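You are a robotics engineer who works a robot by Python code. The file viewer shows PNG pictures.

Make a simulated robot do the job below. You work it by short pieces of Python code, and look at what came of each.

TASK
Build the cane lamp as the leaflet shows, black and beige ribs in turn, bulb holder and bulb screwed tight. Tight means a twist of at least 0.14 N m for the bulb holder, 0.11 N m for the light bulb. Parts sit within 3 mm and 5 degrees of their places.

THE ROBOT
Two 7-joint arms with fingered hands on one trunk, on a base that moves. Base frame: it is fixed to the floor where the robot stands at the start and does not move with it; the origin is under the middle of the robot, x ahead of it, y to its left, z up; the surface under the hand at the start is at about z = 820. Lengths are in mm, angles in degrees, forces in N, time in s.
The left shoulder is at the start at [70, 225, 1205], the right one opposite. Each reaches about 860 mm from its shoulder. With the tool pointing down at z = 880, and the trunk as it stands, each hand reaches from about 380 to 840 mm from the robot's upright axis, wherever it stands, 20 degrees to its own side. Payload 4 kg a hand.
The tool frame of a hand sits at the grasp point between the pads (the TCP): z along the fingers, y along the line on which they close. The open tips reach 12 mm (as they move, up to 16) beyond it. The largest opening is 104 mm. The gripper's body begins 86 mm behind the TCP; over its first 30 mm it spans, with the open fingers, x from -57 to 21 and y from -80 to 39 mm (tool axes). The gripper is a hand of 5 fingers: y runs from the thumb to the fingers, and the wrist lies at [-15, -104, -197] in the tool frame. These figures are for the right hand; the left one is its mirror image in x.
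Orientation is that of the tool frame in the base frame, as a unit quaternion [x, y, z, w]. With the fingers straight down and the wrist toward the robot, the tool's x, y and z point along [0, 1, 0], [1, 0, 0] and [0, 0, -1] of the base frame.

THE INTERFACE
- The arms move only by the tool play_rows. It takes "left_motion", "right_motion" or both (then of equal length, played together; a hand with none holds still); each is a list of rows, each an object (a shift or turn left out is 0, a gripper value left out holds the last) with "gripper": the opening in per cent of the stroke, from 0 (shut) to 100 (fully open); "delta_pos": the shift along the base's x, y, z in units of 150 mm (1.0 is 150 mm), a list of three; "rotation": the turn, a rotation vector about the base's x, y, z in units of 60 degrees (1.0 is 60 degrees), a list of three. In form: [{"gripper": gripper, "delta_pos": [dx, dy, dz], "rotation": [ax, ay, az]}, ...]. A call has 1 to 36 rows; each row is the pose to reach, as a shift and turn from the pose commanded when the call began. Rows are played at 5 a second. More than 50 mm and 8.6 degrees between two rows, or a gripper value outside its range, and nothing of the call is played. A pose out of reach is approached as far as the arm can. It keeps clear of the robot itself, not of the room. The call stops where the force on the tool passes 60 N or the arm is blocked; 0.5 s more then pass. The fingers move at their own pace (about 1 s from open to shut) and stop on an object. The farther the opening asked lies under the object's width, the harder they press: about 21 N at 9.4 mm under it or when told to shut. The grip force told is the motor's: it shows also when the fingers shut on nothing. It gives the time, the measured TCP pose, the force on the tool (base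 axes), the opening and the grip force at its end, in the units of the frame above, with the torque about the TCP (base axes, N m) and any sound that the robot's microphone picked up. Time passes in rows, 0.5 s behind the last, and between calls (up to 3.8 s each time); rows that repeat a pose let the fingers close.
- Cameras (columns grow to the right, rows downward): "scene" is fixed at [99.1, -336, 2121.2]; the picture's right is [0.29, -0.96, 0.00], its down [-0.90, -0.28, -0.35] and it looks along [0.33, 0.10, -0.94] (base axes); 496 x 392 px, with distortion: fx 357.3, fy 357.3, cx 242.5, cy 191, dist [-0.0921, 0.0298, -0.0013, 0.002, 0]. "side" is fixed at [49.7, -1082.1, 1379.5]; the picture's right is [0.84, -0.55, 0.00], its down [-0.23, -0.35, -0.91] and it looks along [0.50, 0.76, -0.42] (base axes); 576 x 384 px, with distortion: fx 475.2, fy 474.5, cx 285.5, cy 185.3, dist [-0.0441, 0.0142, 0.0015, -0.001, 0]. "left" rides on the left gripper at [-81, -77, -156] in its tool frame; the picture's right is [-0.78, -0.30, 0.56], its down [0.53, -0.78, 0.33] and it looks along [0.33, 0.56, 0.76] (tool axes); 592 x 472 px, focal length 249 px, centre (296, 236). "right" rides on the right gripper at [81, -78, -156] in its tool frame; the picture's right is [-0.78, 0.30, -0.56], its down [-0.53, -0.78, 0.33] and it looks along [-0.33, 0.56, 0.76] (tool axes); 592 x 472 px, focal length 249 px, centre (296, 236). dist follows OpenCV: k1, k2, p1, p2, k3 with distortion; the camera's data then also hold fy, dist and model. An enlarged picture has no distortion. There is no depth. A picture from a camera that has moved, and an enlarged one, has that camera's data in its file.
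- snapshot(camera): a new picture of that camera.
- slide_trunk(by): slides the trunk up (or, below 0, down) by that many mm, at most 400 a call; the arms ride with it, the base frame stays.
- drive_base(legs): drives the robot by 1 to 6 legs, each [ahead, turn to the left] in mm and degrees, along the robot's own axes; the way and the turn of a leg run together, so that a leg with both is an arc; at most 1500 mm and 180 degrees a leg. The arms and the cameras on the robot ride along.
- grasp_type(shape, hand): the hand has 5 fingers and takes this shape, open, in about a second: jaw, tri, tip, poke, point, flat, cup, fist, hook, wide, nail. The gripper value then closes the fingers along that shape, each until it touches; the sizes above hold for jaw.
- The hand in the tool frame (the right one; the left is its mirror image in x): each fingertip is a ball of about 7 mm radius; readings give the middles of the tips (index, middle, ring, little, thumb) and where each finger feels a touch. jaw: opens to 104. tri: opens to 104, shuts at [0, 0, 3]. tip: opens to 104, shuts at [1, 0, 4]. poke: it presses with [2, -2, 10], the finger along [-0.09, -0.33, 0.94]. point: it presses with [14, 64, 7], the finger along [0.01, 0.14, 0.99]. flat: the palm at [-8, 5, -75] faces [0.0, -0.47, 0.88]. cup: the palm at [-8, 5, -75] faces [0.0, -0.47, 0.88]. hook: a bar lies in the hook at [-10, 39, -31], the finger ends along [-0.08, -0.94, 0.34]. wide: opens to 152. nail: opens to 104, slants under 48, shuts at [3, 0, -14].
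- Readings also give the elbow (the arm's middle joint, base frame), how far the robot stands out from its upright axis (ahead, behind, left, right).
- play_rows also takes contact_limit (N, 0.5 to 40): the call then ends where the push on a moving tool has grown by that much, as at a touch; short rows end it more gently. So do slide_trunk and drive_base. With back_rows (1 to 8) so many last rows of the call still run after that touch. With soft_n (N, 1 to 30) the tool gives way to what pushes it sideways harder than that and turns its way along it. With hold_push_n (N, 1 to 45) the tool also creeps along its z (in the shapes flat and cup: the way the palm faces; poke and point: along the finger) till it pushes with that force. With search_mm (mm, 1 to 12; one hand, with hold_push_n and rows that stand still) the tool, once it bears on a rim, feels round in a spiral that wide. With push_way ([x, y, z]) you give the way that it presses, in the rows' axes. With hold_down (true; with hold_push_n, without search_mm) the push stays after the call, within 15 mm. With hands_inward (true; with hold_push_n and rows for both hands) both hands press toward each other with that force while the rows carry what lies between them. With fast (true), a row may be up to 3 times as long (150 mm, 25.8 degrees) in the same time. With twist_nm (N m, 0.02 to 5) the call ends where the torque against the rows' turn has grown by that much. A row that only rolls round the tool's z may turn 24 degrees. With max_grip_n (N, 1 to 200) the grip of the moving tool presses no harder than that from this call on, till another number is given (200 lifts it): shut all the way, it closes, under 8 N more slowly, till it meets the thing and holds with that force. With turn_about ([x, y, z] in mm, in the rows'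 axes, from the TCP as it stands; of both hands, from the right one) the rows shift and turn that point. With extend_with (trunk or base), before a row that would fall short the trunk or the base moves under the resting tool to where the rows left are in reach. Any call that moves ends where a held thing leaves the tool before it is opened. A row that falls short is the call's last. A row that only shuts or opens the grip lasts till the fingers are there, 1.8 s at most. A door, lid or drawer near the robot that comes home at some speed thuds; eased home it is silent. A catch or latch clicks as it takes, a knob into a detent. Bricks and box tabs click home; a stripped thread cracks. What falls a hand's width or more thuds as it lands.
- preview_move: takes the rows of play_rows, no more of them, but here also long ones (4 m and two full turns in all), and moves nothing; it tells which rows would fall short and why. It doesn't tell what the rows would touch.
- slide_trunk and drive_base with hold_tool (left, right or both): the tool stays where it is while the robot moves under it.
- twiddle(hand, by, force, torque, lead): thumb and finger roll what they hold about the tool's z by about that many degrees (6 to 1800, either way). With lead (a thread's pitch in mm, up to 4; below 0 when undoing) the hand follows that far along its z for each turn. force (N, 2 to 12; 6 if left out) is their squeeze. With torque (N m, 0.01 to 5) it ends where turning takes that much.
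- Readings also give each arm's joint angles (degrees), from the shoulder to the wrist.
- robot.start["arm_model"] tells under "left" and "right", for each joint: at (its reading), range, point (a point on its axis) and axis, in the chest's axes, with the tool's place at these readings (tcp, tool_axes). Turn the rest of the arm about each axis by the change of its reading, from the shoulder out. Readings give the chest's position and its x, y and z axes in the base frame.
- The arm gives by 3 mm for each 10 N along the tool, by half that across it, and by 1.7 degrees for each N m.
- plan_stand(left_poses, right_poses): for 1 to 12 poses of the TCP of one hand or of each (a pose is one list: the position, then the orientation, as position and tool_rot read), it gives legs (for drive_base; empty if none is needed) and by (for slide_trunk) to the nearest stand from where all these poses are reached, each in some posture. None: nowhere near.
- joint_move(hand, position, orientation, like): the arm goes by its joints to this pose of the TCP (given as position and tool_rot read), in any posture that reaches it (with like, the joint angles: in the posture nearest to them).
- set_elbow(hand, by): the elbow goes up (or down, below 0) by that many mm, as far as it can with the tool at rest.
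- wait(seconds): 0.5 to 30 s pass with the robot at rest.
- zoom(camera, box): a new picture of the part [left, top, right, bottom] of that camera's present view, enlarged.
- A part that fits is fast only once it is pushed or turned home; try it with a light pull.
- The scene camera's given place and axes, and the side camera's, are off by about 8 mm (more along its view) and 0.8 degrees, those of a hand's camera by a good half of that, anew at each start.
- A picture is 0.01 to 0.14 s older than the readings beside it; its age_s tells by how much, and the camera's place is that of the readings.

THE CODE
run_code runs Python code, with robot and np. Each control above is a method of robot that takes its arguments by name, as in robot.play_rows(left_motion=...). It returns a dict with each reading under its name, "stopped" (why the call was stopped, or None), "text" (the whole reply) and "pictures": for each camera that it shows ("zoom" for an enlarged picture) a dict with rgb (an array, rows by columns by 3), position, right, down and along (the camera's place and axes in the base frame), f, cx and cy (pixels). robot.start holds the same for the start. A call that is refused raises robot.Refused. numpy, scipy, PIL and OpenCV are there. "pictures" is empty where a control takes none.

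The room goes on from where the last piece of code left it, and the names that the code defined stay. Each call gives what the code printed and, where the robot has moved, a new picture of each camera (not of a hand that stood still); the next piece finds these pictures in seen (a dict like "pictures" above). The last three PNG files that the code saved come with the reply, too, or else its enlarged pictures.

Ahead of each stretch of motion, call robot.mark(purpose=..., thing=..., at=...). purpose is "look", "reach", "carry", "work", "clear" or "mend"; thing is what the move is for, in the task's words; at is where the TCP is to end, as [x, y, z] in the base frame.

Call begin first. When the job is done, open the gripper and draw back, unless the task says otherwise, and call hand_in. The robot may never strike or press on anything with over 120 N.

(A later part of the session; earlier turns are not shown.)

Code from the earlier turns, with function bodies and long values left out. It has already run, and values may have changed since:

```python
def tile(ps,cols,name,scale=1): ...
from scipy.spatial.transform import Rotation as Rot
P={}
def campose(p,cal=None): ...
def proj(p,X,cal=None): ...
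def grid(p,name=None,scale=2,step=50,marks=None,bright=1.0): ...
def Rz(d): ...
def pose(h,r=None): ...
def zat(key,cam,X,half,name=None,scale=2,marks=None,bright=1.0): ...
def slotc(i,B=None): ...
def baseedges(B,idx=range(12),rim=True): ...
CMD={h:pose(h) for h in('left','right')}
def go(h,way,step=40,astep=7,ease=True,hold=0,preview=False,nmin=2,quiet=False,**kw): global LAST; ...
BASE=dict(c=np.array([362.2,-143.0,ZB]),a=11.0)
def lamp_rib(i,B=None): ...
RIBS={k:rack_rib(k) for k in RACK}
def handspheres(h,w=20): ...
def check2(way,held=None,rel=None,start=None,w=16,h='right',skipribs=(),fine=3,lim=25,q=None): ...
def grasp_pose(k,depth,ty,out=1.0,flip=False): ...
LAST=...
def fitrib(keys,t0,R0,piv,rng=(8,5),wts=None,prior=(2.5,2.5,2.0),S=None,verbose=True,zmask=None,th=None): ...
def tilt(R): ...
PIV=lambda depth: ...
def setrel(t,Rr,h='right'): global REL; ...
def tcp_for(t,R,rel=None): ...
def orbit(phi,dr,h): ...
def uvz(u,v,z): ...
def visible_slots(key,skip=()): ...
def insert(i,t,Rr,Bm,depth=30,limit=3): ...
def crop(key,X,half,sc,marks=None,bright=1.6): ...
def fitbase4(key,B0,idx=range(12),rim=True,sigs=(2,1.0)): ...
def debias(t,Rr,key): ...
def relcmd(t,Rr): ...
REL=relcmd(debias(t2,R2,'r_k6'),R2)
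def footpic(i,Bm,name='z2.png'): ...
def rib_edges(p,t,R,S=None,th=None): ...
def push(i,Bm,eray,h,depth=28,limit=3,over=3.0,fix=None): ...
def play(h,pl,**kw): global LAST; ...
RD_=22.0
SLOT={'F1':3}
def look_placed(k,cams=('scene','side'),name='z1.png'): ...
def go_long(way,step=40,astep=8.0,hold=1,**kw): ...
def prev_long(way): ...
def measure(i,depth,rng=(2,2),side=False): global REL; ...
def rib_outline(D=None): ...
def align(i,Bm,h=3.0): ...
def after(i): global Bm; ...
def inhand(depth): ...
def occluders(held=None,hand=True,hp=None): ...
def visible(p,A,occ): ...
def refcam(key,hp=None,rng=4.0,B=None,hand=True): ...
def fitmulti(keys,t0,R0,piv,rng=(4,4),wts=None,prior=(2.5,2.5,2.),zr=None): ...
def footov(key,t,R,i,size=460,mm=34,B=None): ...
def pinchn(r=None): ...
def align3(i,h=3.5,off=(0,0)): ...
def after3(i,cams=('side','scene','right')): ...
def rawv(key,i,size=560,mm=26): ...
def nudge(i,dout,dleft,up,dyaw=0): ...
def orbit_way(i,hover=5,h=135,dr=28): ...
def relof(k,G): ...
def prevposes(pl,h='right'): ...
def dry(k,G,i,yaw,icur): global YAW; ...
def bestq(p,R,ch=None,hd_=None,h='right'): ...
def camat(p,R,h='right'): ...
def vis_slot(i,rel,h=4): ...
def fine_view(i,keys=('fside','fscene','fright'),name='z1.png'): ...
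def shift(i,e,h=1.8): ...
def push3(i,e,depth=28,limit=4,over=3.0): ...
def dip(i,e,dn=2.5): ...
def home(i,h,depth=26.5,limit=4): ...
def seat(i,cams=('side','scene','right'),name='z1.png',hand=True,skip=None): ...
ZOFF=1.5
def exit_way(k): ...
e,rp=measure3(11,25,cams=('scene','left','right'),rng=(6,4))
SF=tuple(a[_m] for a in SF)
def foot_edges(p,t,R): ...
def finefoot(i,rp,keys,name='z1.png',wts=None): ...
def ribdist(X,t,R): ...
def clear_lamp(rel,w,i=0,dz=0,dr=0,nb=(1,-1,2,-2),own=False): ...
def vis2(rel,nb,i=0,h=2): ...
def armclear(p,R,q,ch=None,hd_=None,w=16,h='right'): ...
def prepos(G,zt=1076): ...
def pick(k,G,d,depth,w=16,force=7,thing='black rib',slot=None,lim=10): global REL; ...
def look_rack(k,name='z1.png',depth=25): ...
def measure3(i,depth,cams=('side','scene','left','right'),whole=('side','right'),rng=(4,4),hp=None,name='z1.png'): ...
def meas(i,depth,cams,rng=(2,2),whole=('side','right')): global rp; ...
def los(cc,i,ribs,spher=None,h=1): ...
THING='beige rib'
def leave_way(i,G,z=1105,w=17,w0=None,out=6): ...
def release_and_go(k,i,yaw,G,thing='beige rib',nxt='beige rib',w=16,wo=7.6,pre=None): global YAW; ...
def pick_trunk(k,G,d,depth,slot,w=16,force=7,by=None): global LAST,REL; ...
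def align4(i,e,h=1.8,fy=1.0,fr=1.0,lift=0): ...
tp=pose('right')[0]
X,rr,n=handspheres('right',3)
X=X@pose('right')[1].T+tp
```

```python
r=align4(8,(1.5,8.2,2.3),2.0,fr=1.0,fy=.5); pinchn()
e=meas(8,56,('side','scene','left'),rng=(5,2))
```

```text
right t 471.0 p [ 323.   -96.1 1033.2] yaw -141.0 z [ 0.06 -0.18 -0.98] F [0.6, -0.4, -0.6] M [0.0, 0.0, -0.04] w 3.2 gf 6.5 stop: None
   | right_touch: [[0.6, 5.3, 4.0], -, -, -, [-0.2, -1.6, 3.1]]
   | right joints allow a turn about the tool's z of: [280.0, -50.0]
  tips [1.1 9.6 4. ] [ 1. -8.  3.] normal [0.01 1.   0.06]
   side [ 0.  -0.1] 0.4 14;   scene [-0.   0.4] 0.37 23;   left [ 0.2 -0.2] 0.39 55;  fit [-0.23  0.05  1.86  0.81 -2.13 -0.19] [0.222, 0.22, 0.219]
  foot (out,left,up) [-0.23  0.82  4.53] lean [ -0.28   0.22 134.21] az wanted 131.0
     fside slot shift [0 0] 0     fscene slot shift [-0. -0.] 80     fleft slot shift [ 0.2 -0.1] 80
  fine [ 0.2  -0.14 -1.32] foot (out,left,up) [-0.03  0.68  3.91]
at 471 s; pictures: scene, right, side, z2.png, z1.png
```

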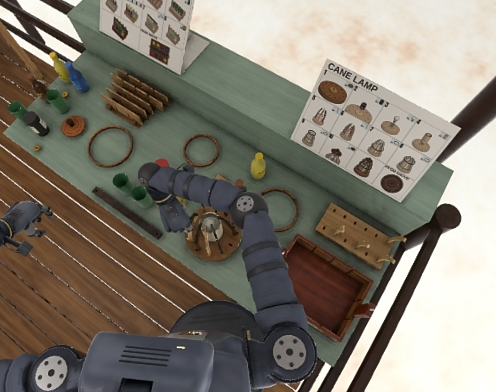

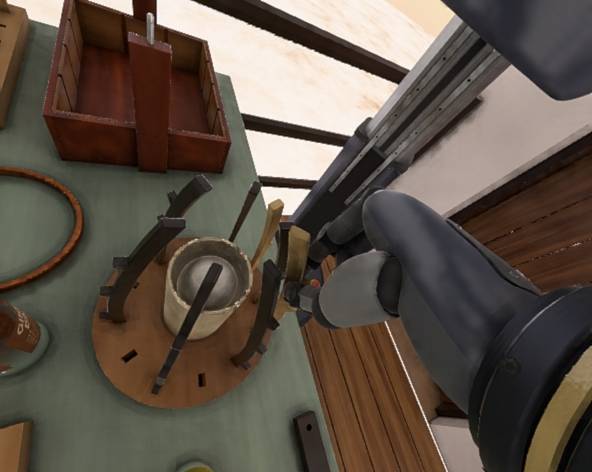

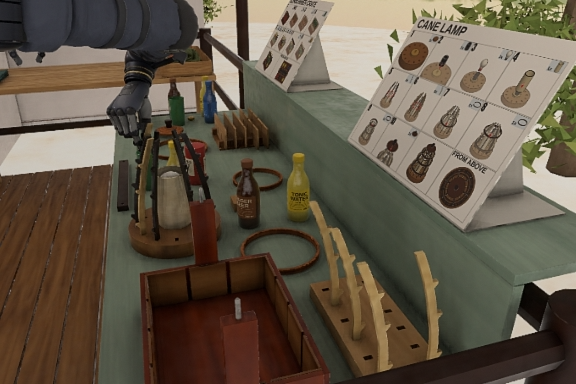

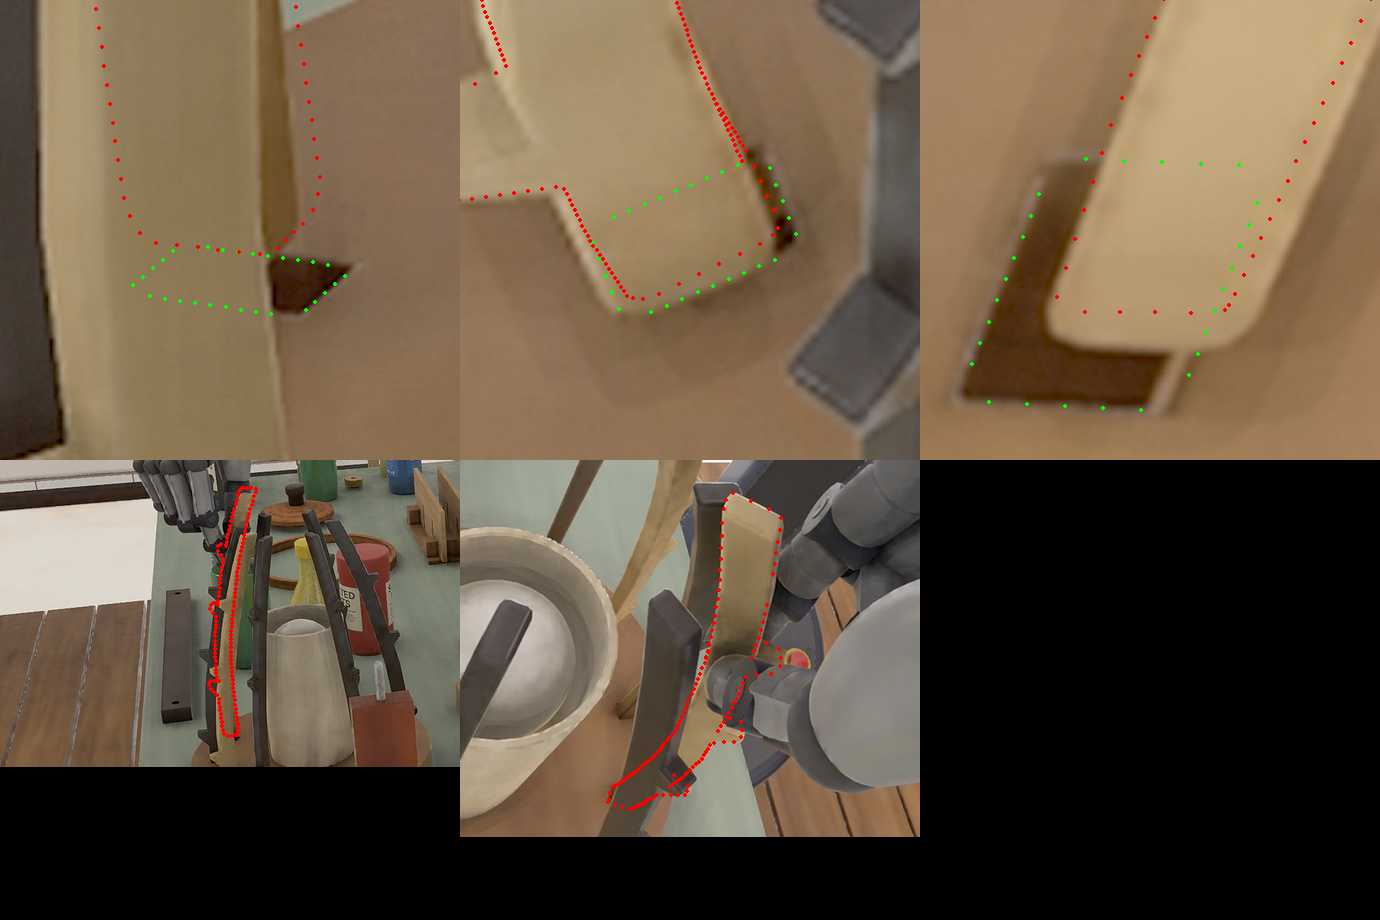

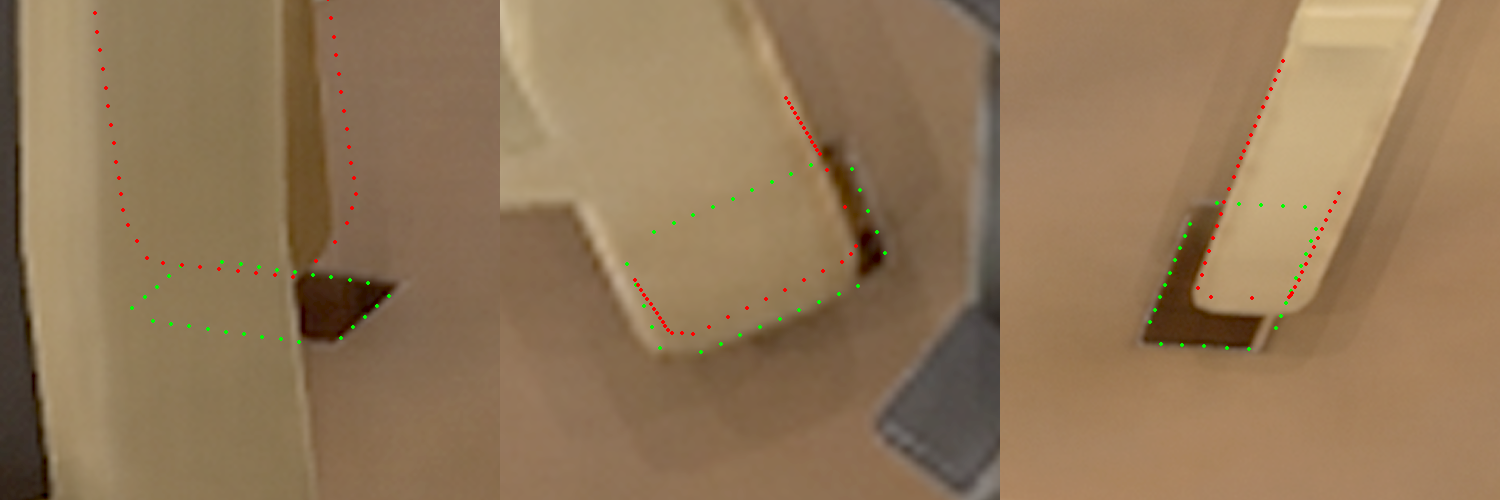

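```python
BEIGE=True
def foot_edges(p,t,R):
    far=p['cam']!='right'; th=(3.25 if far else 3.0) if BEIGE else 2.75
    A,B=rib_edges(p,t,R,SF,th=th); a=(A-t)@R; b=(B-t)@R
    for x in(a,b): x[:,2]+=(.35 if BEIGE else .7)*np.clip((-x[:,2]-15)/5,0,1); x[:,0]*=1.02 if BEIGE else .985
    return a@R.T+t,b@R.T+t
t,Rr=rp; ts,Rs=lamp_rib(8); rp=(t+Rs@[.8,.4,-1.2],Rr)
e=finefoot(8,rp,['fside','fscene','fleft'],wts=[.01,1,1])
```

```text
fside slot shift [0 0] 0     fscene slot shift [-0.   0.1] 80     fleft slot shift [-0. -0.] 80
  fine [-0.54  0.07 -1.18] foot (out,left,up) [0.03 1.29 2.85]
at 471 s; pictures: z1.png
```

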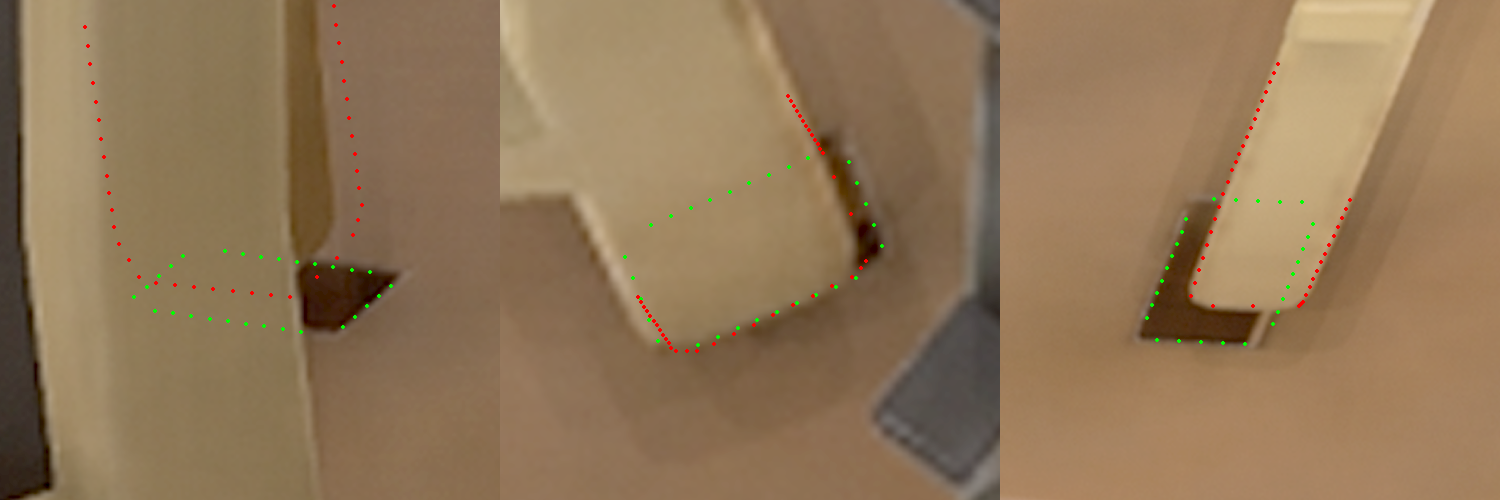

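```python
r=shift(8,(1.0,1.3,3.9),h=1.5); pinchn()
e=meas(8,56,('side','scene','left'),rng=(2,1))
```

```text
right t 471.7 p [ 326.2  -96.2 1031. ] yaw -141.3 z [ 0.06 -0.18 -0.98] F [0.3, 1.1, -0.1] M [0.01, -0.01, 0.02] w 3.2 gf 6.8 stop: None
   | right_touch: [[1.1, 5.1, 4.3], -, -, -, [0.2, -1.4, 2.6]]
   | right joints allow a turn about the tool's z of: [280.0, -50.0]
  tips [1.1 9.6 4. ] [ 1. -8.  3.] normal [0.01 1.   0.06]
   side [ 0.1 -0.2] 0.43 15;   scene [-0.5 -0.2] 0.36 34;   left [-1.   0.5] 0.36 48;  fit [ 0.17 -0.57  0.45  0.25  0.86 -1.95] [0.359, 0.359, 0.35]
  foot (out,left,up) [-0.22  0.14  0.67] lean [  0.39   0.41 134.39] az wanted 131.0
     fside slot shift [0 0] 21     fscene slot shift [ 0.5 -0.3] 80     fleft slot shift [ 0.8 -0.4] 80
  fine [0.22 0.08 0.13] foot (out,left,up) [-0.01  0.21  1.5 ]
at 472 s; pictures: scene, right, side, z2.png, z1.png
```

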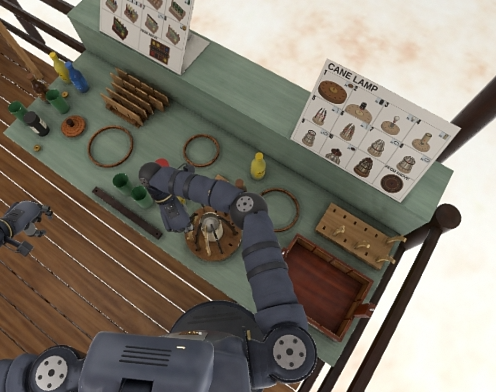

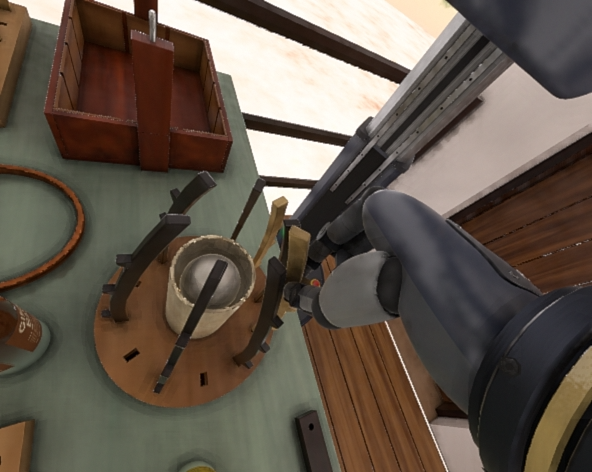

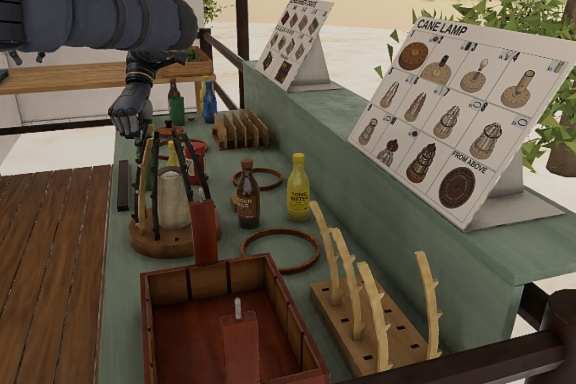

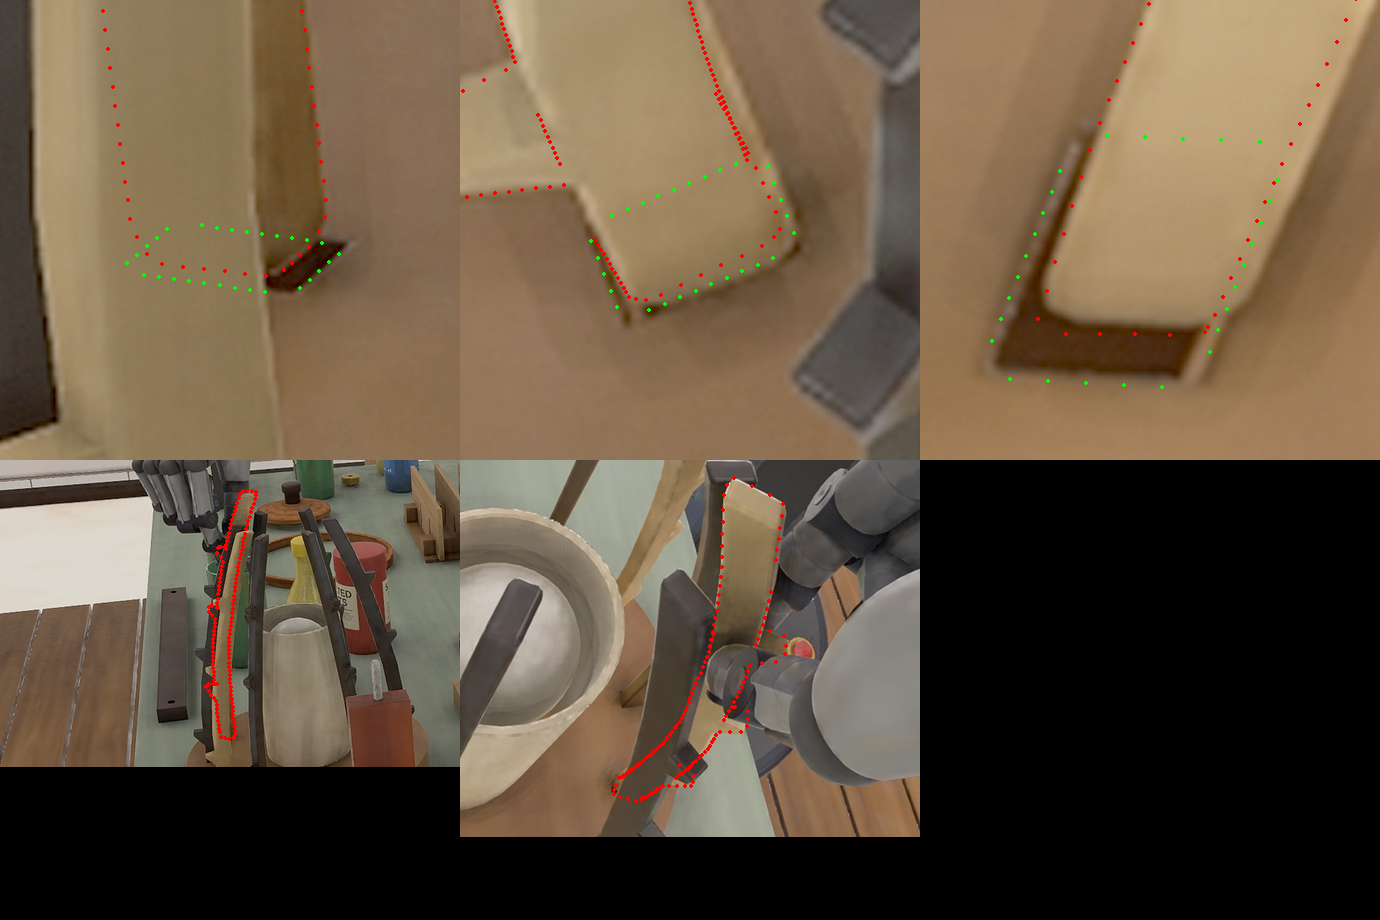

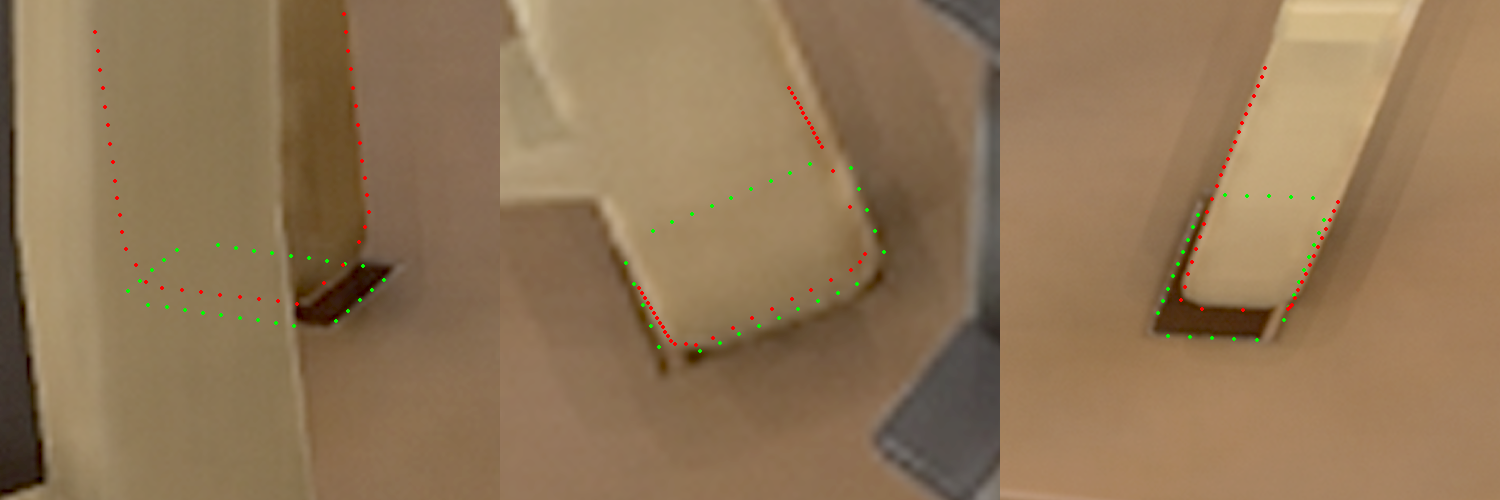

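```python
robot.mark(purpose='work',thing=THING,at=tcp_for(*lamp_rib(8))[0].tolist())
r,dd=push3(8,(-.1,.42,1.5),depth=24,limit=3.5); x=seat(8,cams=('side','scene','left')); print(r['right_joint angles'])
```

```text
right t 474.4 p [ 325.8  -95.3 1010.7] yaw -141.3 z [ 0.06 -0.18 -0.98] F [-0.3, 0.5, -0.1] M [0.02, 0.02, 0.01] w 2.3 gf 6.8 stop: stopped in row 11 (right hand): the force on the tool changed by as much as was asked; the commanded pose now lies on the row's line, as far along as the tool got
   | right_touch: [[1.1, 4.9, 4.3], -, -, -, [-0.1, -2.1, 2.9]]
   | right joints allow a turn about the tool's z of: [280.0, -50.0]
   | stopped in row 11 (right hand): the force on the tool changed by as much as was asked; the commanded pose now lies on the row's line, as far along as the tool got
  foot is about 18.0 mm into the slot
  slot 8 off (out,left,up) [ 0.06 -0.51  1.14] lean [ -0.35   0.96 131.  ]
[77.1, -3.9, -99.9, 54.9, 107.5, -110.5, -130.3]
at 474 s; pictures: scene, right, side, z1.png
```

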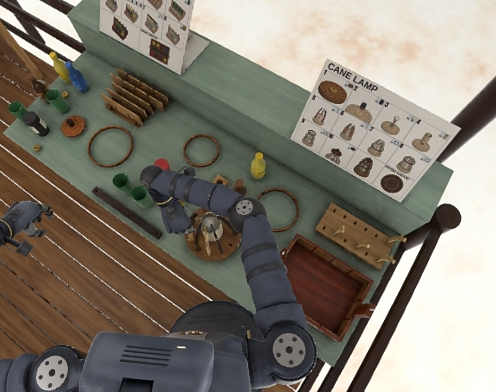

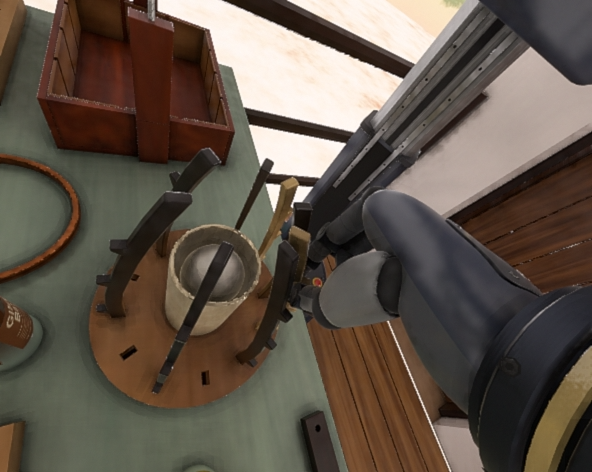

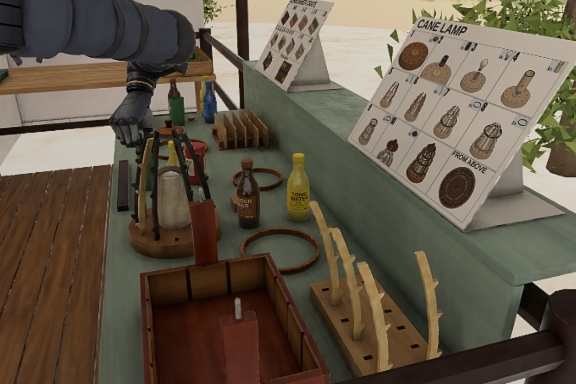

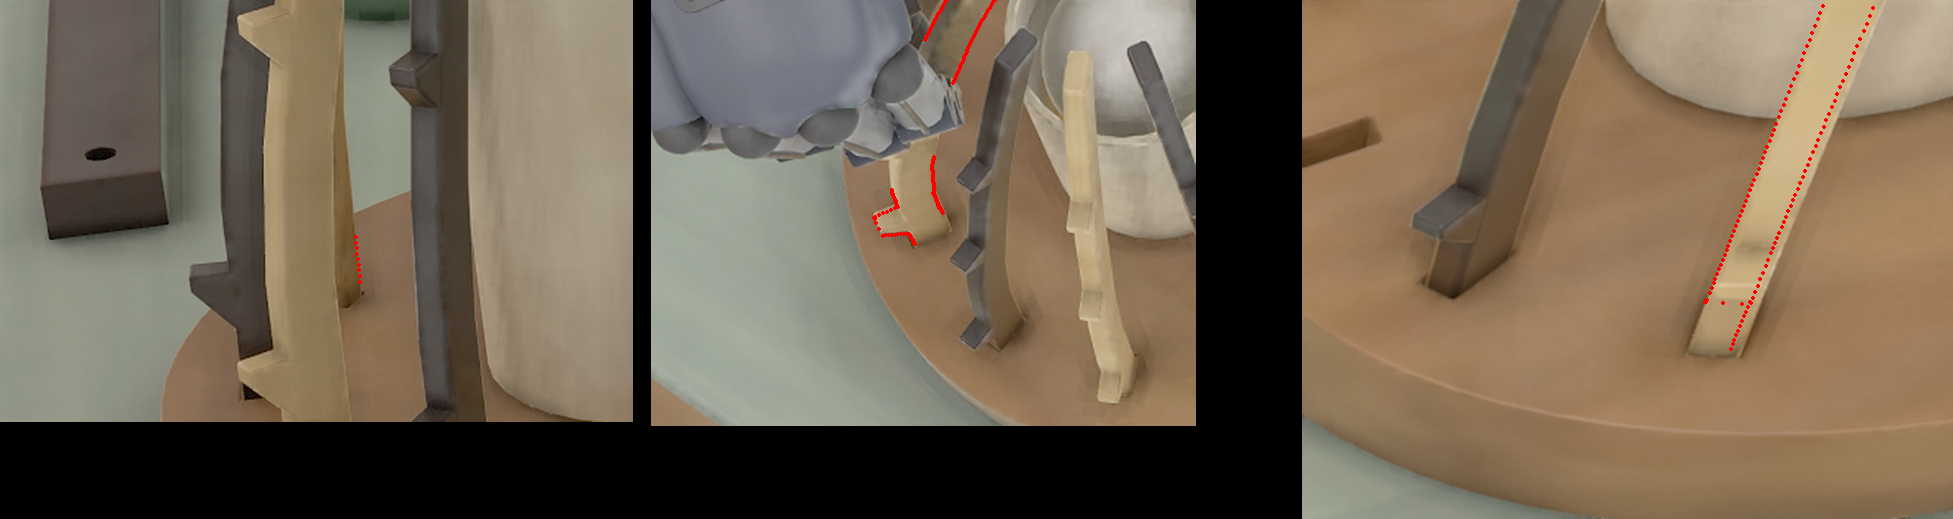

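```python
def tops(slots,name='z1.png',cam='side',half=22):
    M=[]
    for i in slots:
        t,R=lamp_rib(i); o=np.array([[x,y,208.4+ZOFF] for x in np.linspace(-53,-41,7) for y in(-3,3)]+[[x,y,208.4+ZOFF] for x in(-53,-41) for y in(-1,1)]); M.append(o@R.T+t)
    zat('tp',cam,BASE['c']+[0,0,200],half); p=P['tp']; s=p['f']/np.linalg.norm(campose(p)[1]-BASE['c']); 
    if cam=='side': p['cx']+=.1*s; p['cy']-=.34*s
    return grid(p,name,2,bright=1.7,marks=[proj(p,m) for m in M])
tops([1,3,5,6,7,8,9,11]);
```

```text
at 474 s; pictures: z1.png
```

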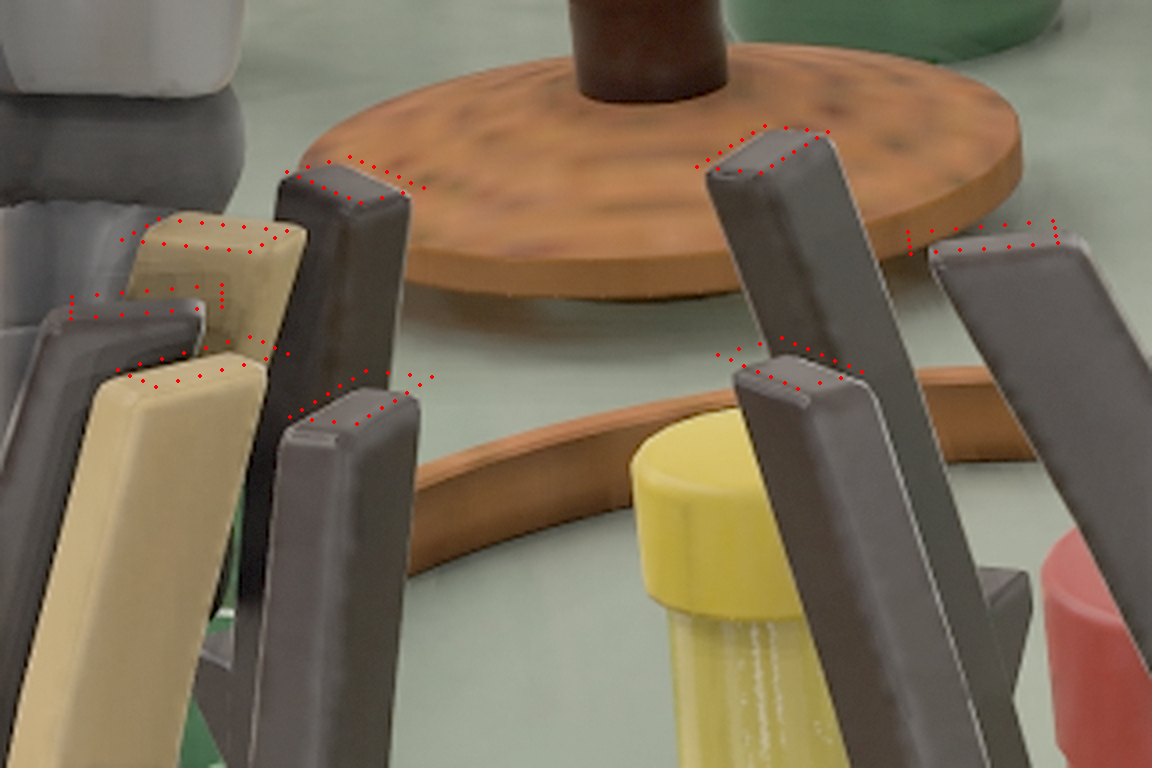

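```python
chs=np.array(LAST['chest position'])
for k,ty,i in(('B6',7,10),('B6',11,10),('F2',23,4),('F4',23,2),('F6',23,0)):
    G_=grasp_pose(k,56,ty,out=3); rel=relof(k,G_); ts,Rs=lamp_rib(i)
    for dz in(60,0,-35,-70):
        f=lambda b:(b[0],b[1]) if b else None
        print(k,ty,i,dz,f(bestq(*G_,ch=chs+[0,0,dz])),[f(bestq(*tcp_for(ts+[0,0,z],Rs,rel=rel),ch=chs+[0,0,dz])) for z in(0,72,135)])
```

```text
B6 7 10 60 None [(30.7, 90), (32.7, 100), (29.6, 100)]
B6 7 10 0 (27.1, 105) [(33.1, 100), (29.7, 100), (25.8, 100)]
B6 7 10 -35 (26.9, 105) [(31.6, 100), (27.7, 100), (23.3, 100)]
B6 7 10 -70 (25.8, 105) [(29.9, 100), (25.4, 100), (21.3, 105)]
B6 11 10 60 None [(26.7, 90), (29.8, 105), (27.0, 105)]
B6 11 10 0 None [(29.7, 105), (27.2, 105), (23.3, 105)]
B6 11 10 -35 (20.7, 110) [(28.9, 105), (25.2, 105), (20.8, 105)]
B6 11 10 -70 (20.5, 110) [(27.3, 105), (22.9, 105), (18.0, 105)]
F2 23 4 60 (38.6, 95) [(20.3, -10), (11.2, -15), (5.6, -15)]
F2 23 4 0 (37.0, 95) [(12.6, -15), (5.8, -15), (2.7, -15)]
F2 23 4 -35 (35.7, 95) [(8.9, -15), (3.7, -15), (2.2, 85)]
F2 23 4 -70 (33.9, 95) [(5.9, -15), (2.5, 85), (2.7, 90)]
F4 23 2 60 (31.2, 100) [(36.9, 20), (28.9, 15), (24.2, 25)]
F4 23 2 0 (30.0, 100) [(30.1, 15), (24.4, 25), (21.9, 35)]
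F4 23 2 -35 (28.8, 100) [(27.0, 20), (22.7, 30), (21.5, 40)]
F4 23 2 -70 (27.3, 100) [(24.5, 25), (21.8, 35), (21.9, 45)]
F6 23 0 60 (21.8, 115) [(49.5, 80), (46.7, 80), (43.7, 85)]
F6 23 0 0 (22.6, 115) [(47.2, 80), (43.8, 85), (41.1, 85)]
F6 23 0 -35 (21.3, 115) [(45.6, 80), (42.4, 85), (39.2, 85)]
F6 23 0 -70 (18.2, 105) [(43.9, 85), (40.7, 85), (37.2, 85)]
at 474 s; pictures: none, as the robot has not moved
```

```python
RIBS['B5']=lamp_rib(8); SLOT['B5']=8
def orbit_way(i,hover=5,h=135,dr=28):
    phi=BASE['a']-30*i
    if phi<-125 and i!=5: phi+=360
    if phi>-45:
        L=[(uvz(545,205,975),Rz(-28))]+[orbit(a,dr,h) for a in np.linspace(-38,phi-8,max(2,int(np.ceil((phi+30)/30))+1))] if phi>-5 else [(uvz(545,205,970),Rz(-22)),orbit(phi-14,dr,h-20)]
    elif phi>-90: L=[(uvz(545,215,955),Rz(-35)),orbit(phi,dr+10,95)]
    else: L=[(uvz(545,222,958),Rz(-38)),orbit(-72,62,98),orbit(-95,55,92),orbit(phi,32,84)]
    return L+[orbit(phi,6,68),orbit(phi,0,RD_+hover+14),orbit(phi,0,RD_+hover)]
for ty in(3,6):
    G=grasp_pose('B6',56,ty,out=3); rel=relof('B6',G); ts,Rs=lamp_rib(4)
    print(ty,[bestq(*tcp_for(ts+[0,0,z],Rs,rel=rel)) for z in(0,27,72)]); r=dry('B6',G,4,221,8)
```

```text
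3 [(18.9, 110, array([  92.,   21., -123.,  122.,   52.,  -93.,  153.]), array([-25., 145.])), (19.6, 110, array([  95.,   22., -120.,  124.,   56.,  -95.,  152.]), array([-20., 150.])), (16.8, 110, array([ 101.,   23., -116.,  127.,   62.,  -96.,  150.]), array([-15., 150.]))]
  ik 0 [  42.   86.  -66.   43.  143.  -81. -104.] [((3.4, 'itip', '1/74'), 'hand-ribs')]
  ik 0 [  80.   26. -110.  122.   45. -103.  145.] [((-1.6, 'idip', '75/75'), 'hand-ribs'), ((8.9, '', '75/75'), 'rib-ribs'), ((15.9, '', '75/75'), 'rib-ltube')]
  preview: every row is in reach
6 [(19.1, 105, array([  88.,   24., -119.,  124.,   47.,  -96.,  153.]), array([-25., 140.])), (17.7, 105, array([  91.,   25., -117.,  126.,   51.,  -97.,  152.]), array([-20., 145.])), (14.9, 105, array([  96.,   27., -113.,  129.,   57.,  -99.,  150.]), array([-15., 150.]))]
  ik 0 [  39.   81.  -56.   37.  135.  -87. -102.] [((3.4, 'itip', '1/74'), 'hand-ribs')]
  ik 4 [  76.   29. -107.  124.   40. -104.  144.] [((-1.0, 'idip', '75/75'), 'hand-ribs'), ((8.9, '', '75/75'), 'rib-ribs'), ((15.9, '', '75/75'), 'rib-ltube')]
  preview: every row is in reach
at 474 s; pictures: scene, side
```

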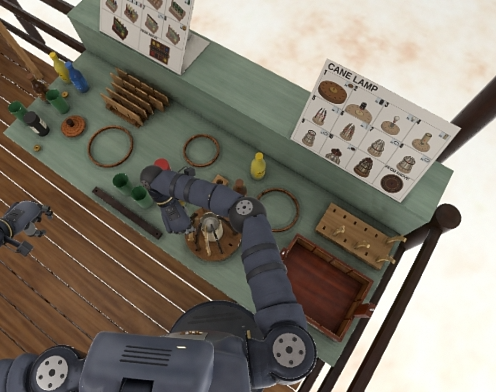

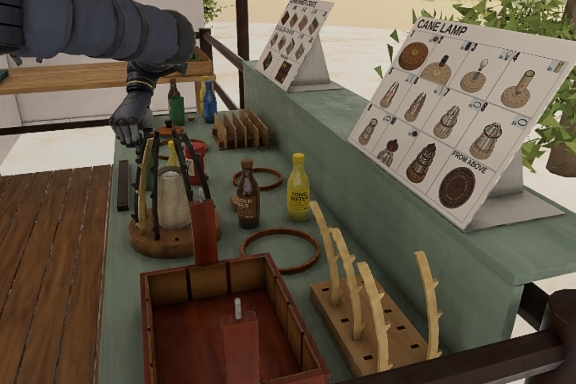

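```python
G=grasp_pose('B6',55.5,6,out=3.8)
r=release_and_go('B5',8,221,G)
tops([1,3,5,6,7,8,9,11],name='z2.png'); d=look_rack('B6',depth=56)
```

```text
ik 0 [ 54.  87. -68.  46. 135. -89. -99.] [((-0.1, 'itip', '1/68'), 'hand-ribs')]
  preview: every row is in reach
right t 475.5 p [ 326.1  -95.5 1010.6] yaw -141.1 z [ 0.06 -0.18 -0.98] F [-0.3, 0.4, 0.0] M [0.01, 0.03, -0.02] w 6.1 gf 0.1 stop: None
   | right_mean force: [-0.27, 0.22, 0.07]
   | right joints allow a turn about the tool's z of: [280.0, -50.0]
  tips [ 1.1 11.2  4.1] [ -0.4 -10.8   2.8] normal [0.07 1.   0.06]
right t 481.2 p [ 498.8 -757.1 1075.6] yaw 73.7 z [-0.1   0.02 -0.99] F [0.3, 0.6, 0.2] M [-0.01, 0.01, 0.02] w 15.1 gf 0.1 stop: None
   | right joints allow a turn about the tool's z of: [250.0, -20.0]
[70.2, 85.3, -88.8, 40.0, 139.0, -88.1, -99.8]
  B6 pinch place off (out,left,up) [-0.8 -2.5  0.6] 0.35
at 481 s; pictures: scene, right, side, z2.png, z1.png
```

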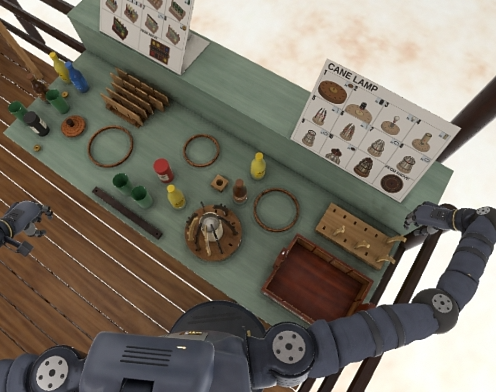

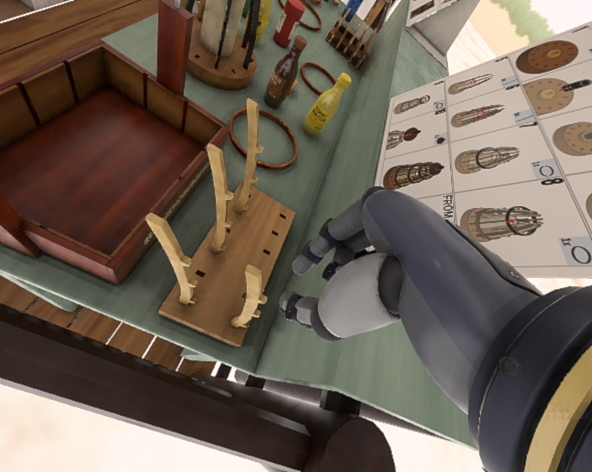

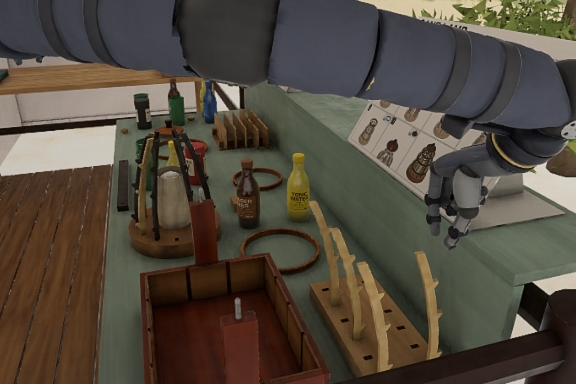

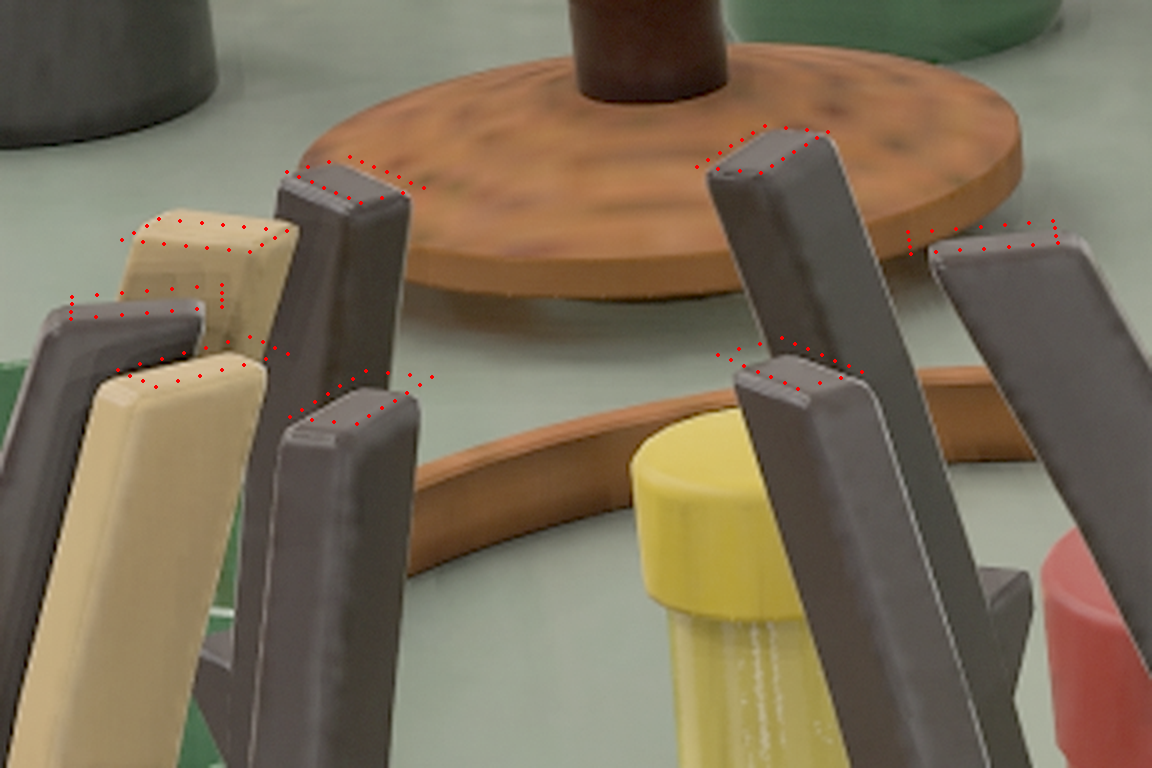

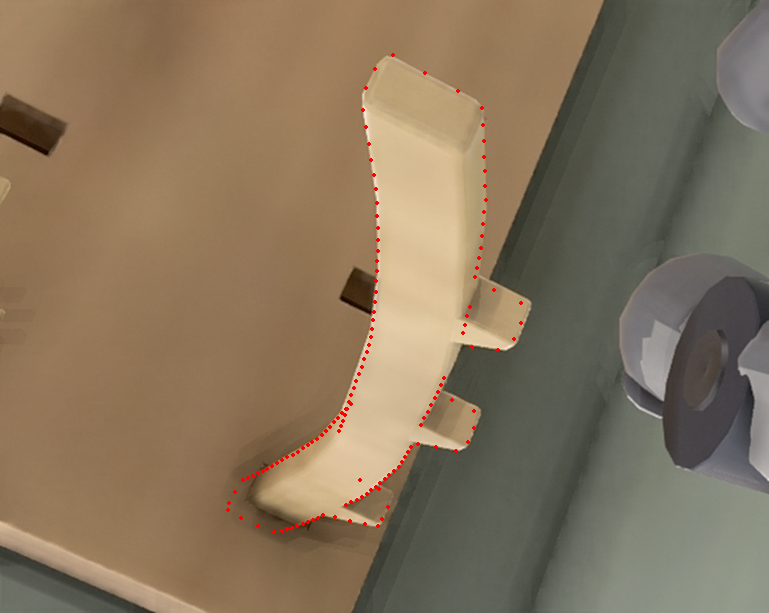

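```python
r=pick('B6',G,d,56,force=6,slot=4,thing=THING)
way=[tcp_for(*w) for w in exit_way('B6')+orbit_way(4,5)]
q=check2(way,'B6',REL,w=3); print(prev_long(way)); print('pinch on the rib',(np.array([.8,-.5,4])-REL[0])@REL[1])
```

```text
right t 484.1 p [ 491.4 -757.4 1004.1] yaw 73.6 z [-0.1   0.03 -0.99] F [0.6, 0.7, 0.3] M [-0.01, -0.01, 0.01] w 3.0 gf 5.8 stop: None
   | right_mean force: [0.28, -0.02, 0.04]
   | right_touch: [[1.8, 3.0, 4.4], -, -, -, [0.5, -4.5, 3.4]]
   | right joints allow a turn about the tool's z of: [60.0, -10.0]
  tips [1.6 7.9 4.5] [ 0.  -9.7  2.8] normal [0.09 0.99 0.1 ]
right t 486.0 p [ 492.2 -756.6 1035.5] yaw 73.6 z [-0.1   0.03 -0.99] F [-0.1, 0.6, -0.5] M [0.0, 0.0, -0.03] w 2.8 gf 6.0 stop: None
   | right_touch: [[2.0, 3.0, 3.8], -, -, -, [0.7, -3.5, 2.5]]
   | right joints allow a turn about the tool's z of: [70.0, -10.0]
  tips [1.5 7.7 3.3] [ 0.  -9.7  2.8] normal [0.09 1.   0.03]
  fit [ 0.08  1.89  2.67 -0.57 -3.12 -0.35] [np.float64(0.421), np.float64(0.421), np.float64(0.413)]
  in hand: lean [ -1.95   0.09 -13.71] 0.42
  foot in the tool frame [-32.41  -1.25 155.58]
  ik 0 [  89.   26. -111.  125.   53. -103.  149.] [((8.2, 'idip', '73/73'), 'hand-ribs'), ((13.5, '', '73/73'), 'rib-ribs'), ((22.3, '', '73/73'), 'rib-ltube')]
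  preview: every row is in reach
True
pinch on the rib [-22.02   1.96 153.59]
at 486 s; pictures: scene, right, side, z1.png
```

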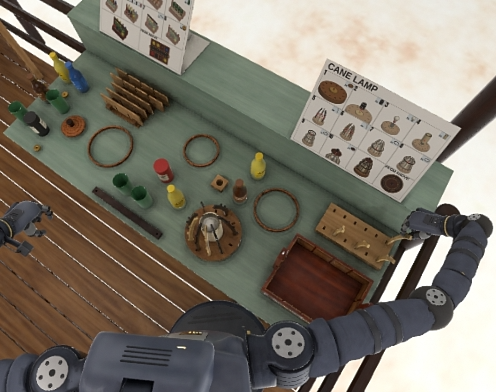

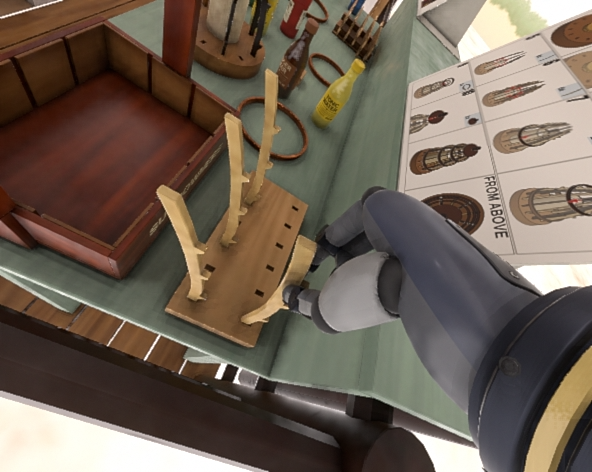

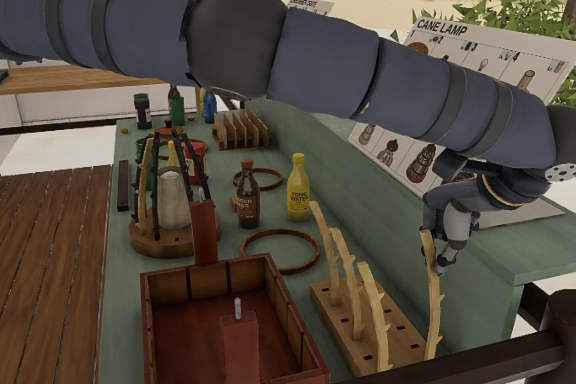

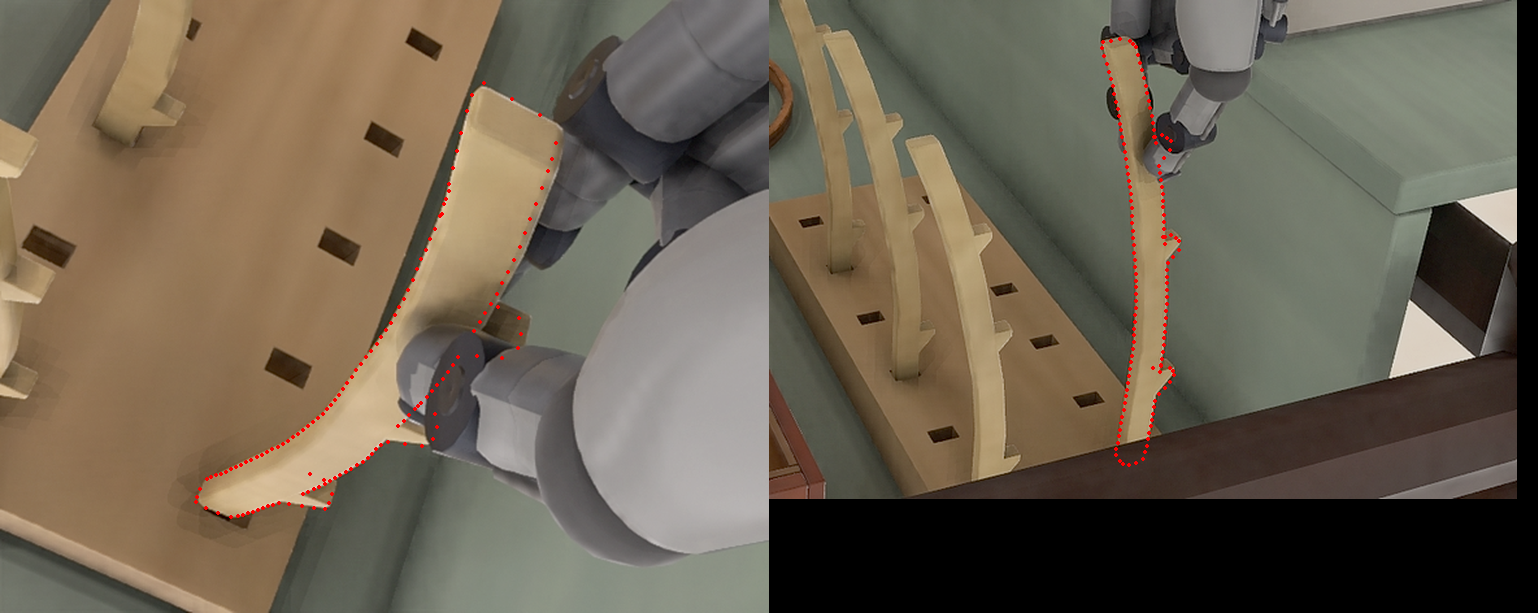

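```python
r=go_long(way); print(r['right_joint angles']); pinchn()
e=meas(4,56,('side','right'),rng=(6,4))
tile([zat('a'+c,c,slotc(4)+[0,0,10],22,bright=1.6,scale=1.1,marks=[baseedges(BASE,[4],False)[0]]) for c in('scene',)],1,'z3.png')
```

```text
right t 491.7 p [ 344.5 -200.3 1038.4] yaw -21.4 z [ 0.02  0.06 -1.  ] F [0.5, -0.9, -0.1] M [0.01, -0.04, 0.02] w 2.9 gf 6.4 stop: None
   | right_touch: [[1.3, 3.0, 4.1], -, -, -, [0.2, -4.5, 3.5]]
   | right joints allow a turn about the tool's z of: [30.0, -110.0]
[82.8, 27.5, -106.7, 124.8, 49.1, -106.1, 145.7]
  tips [1.3 7.4 3.7] [ 0.  -9.7  2.8] normal [0.08 1.   0.05]
   side [-0.2 -0.4] 0.38 26;   right [-0.3 -0.2] 0.43 3;  fit [-4.01  3.21  3.47 -0.24  0.84 -0.49] [0.311, 0.311, 0.241]
  foot (out,left,up) [ -8.88 -10.69   4.75] lean [  -3.09   -3.95 -105.44] az wanted -109.0
     fside slot shift [ 0.2 -0.2] 80     fright slot shift [0 0] 0
  fine [ 0.06  0.02 -0.21] foot (out,left,up) [ -8.79 -10.62   5.24]
  along the sight [-7.33 -9.49] sight slope [-0.28 -0.21]
at 492 s; pictures: scene, right, side, z2.png, z1.png, z3.png
```

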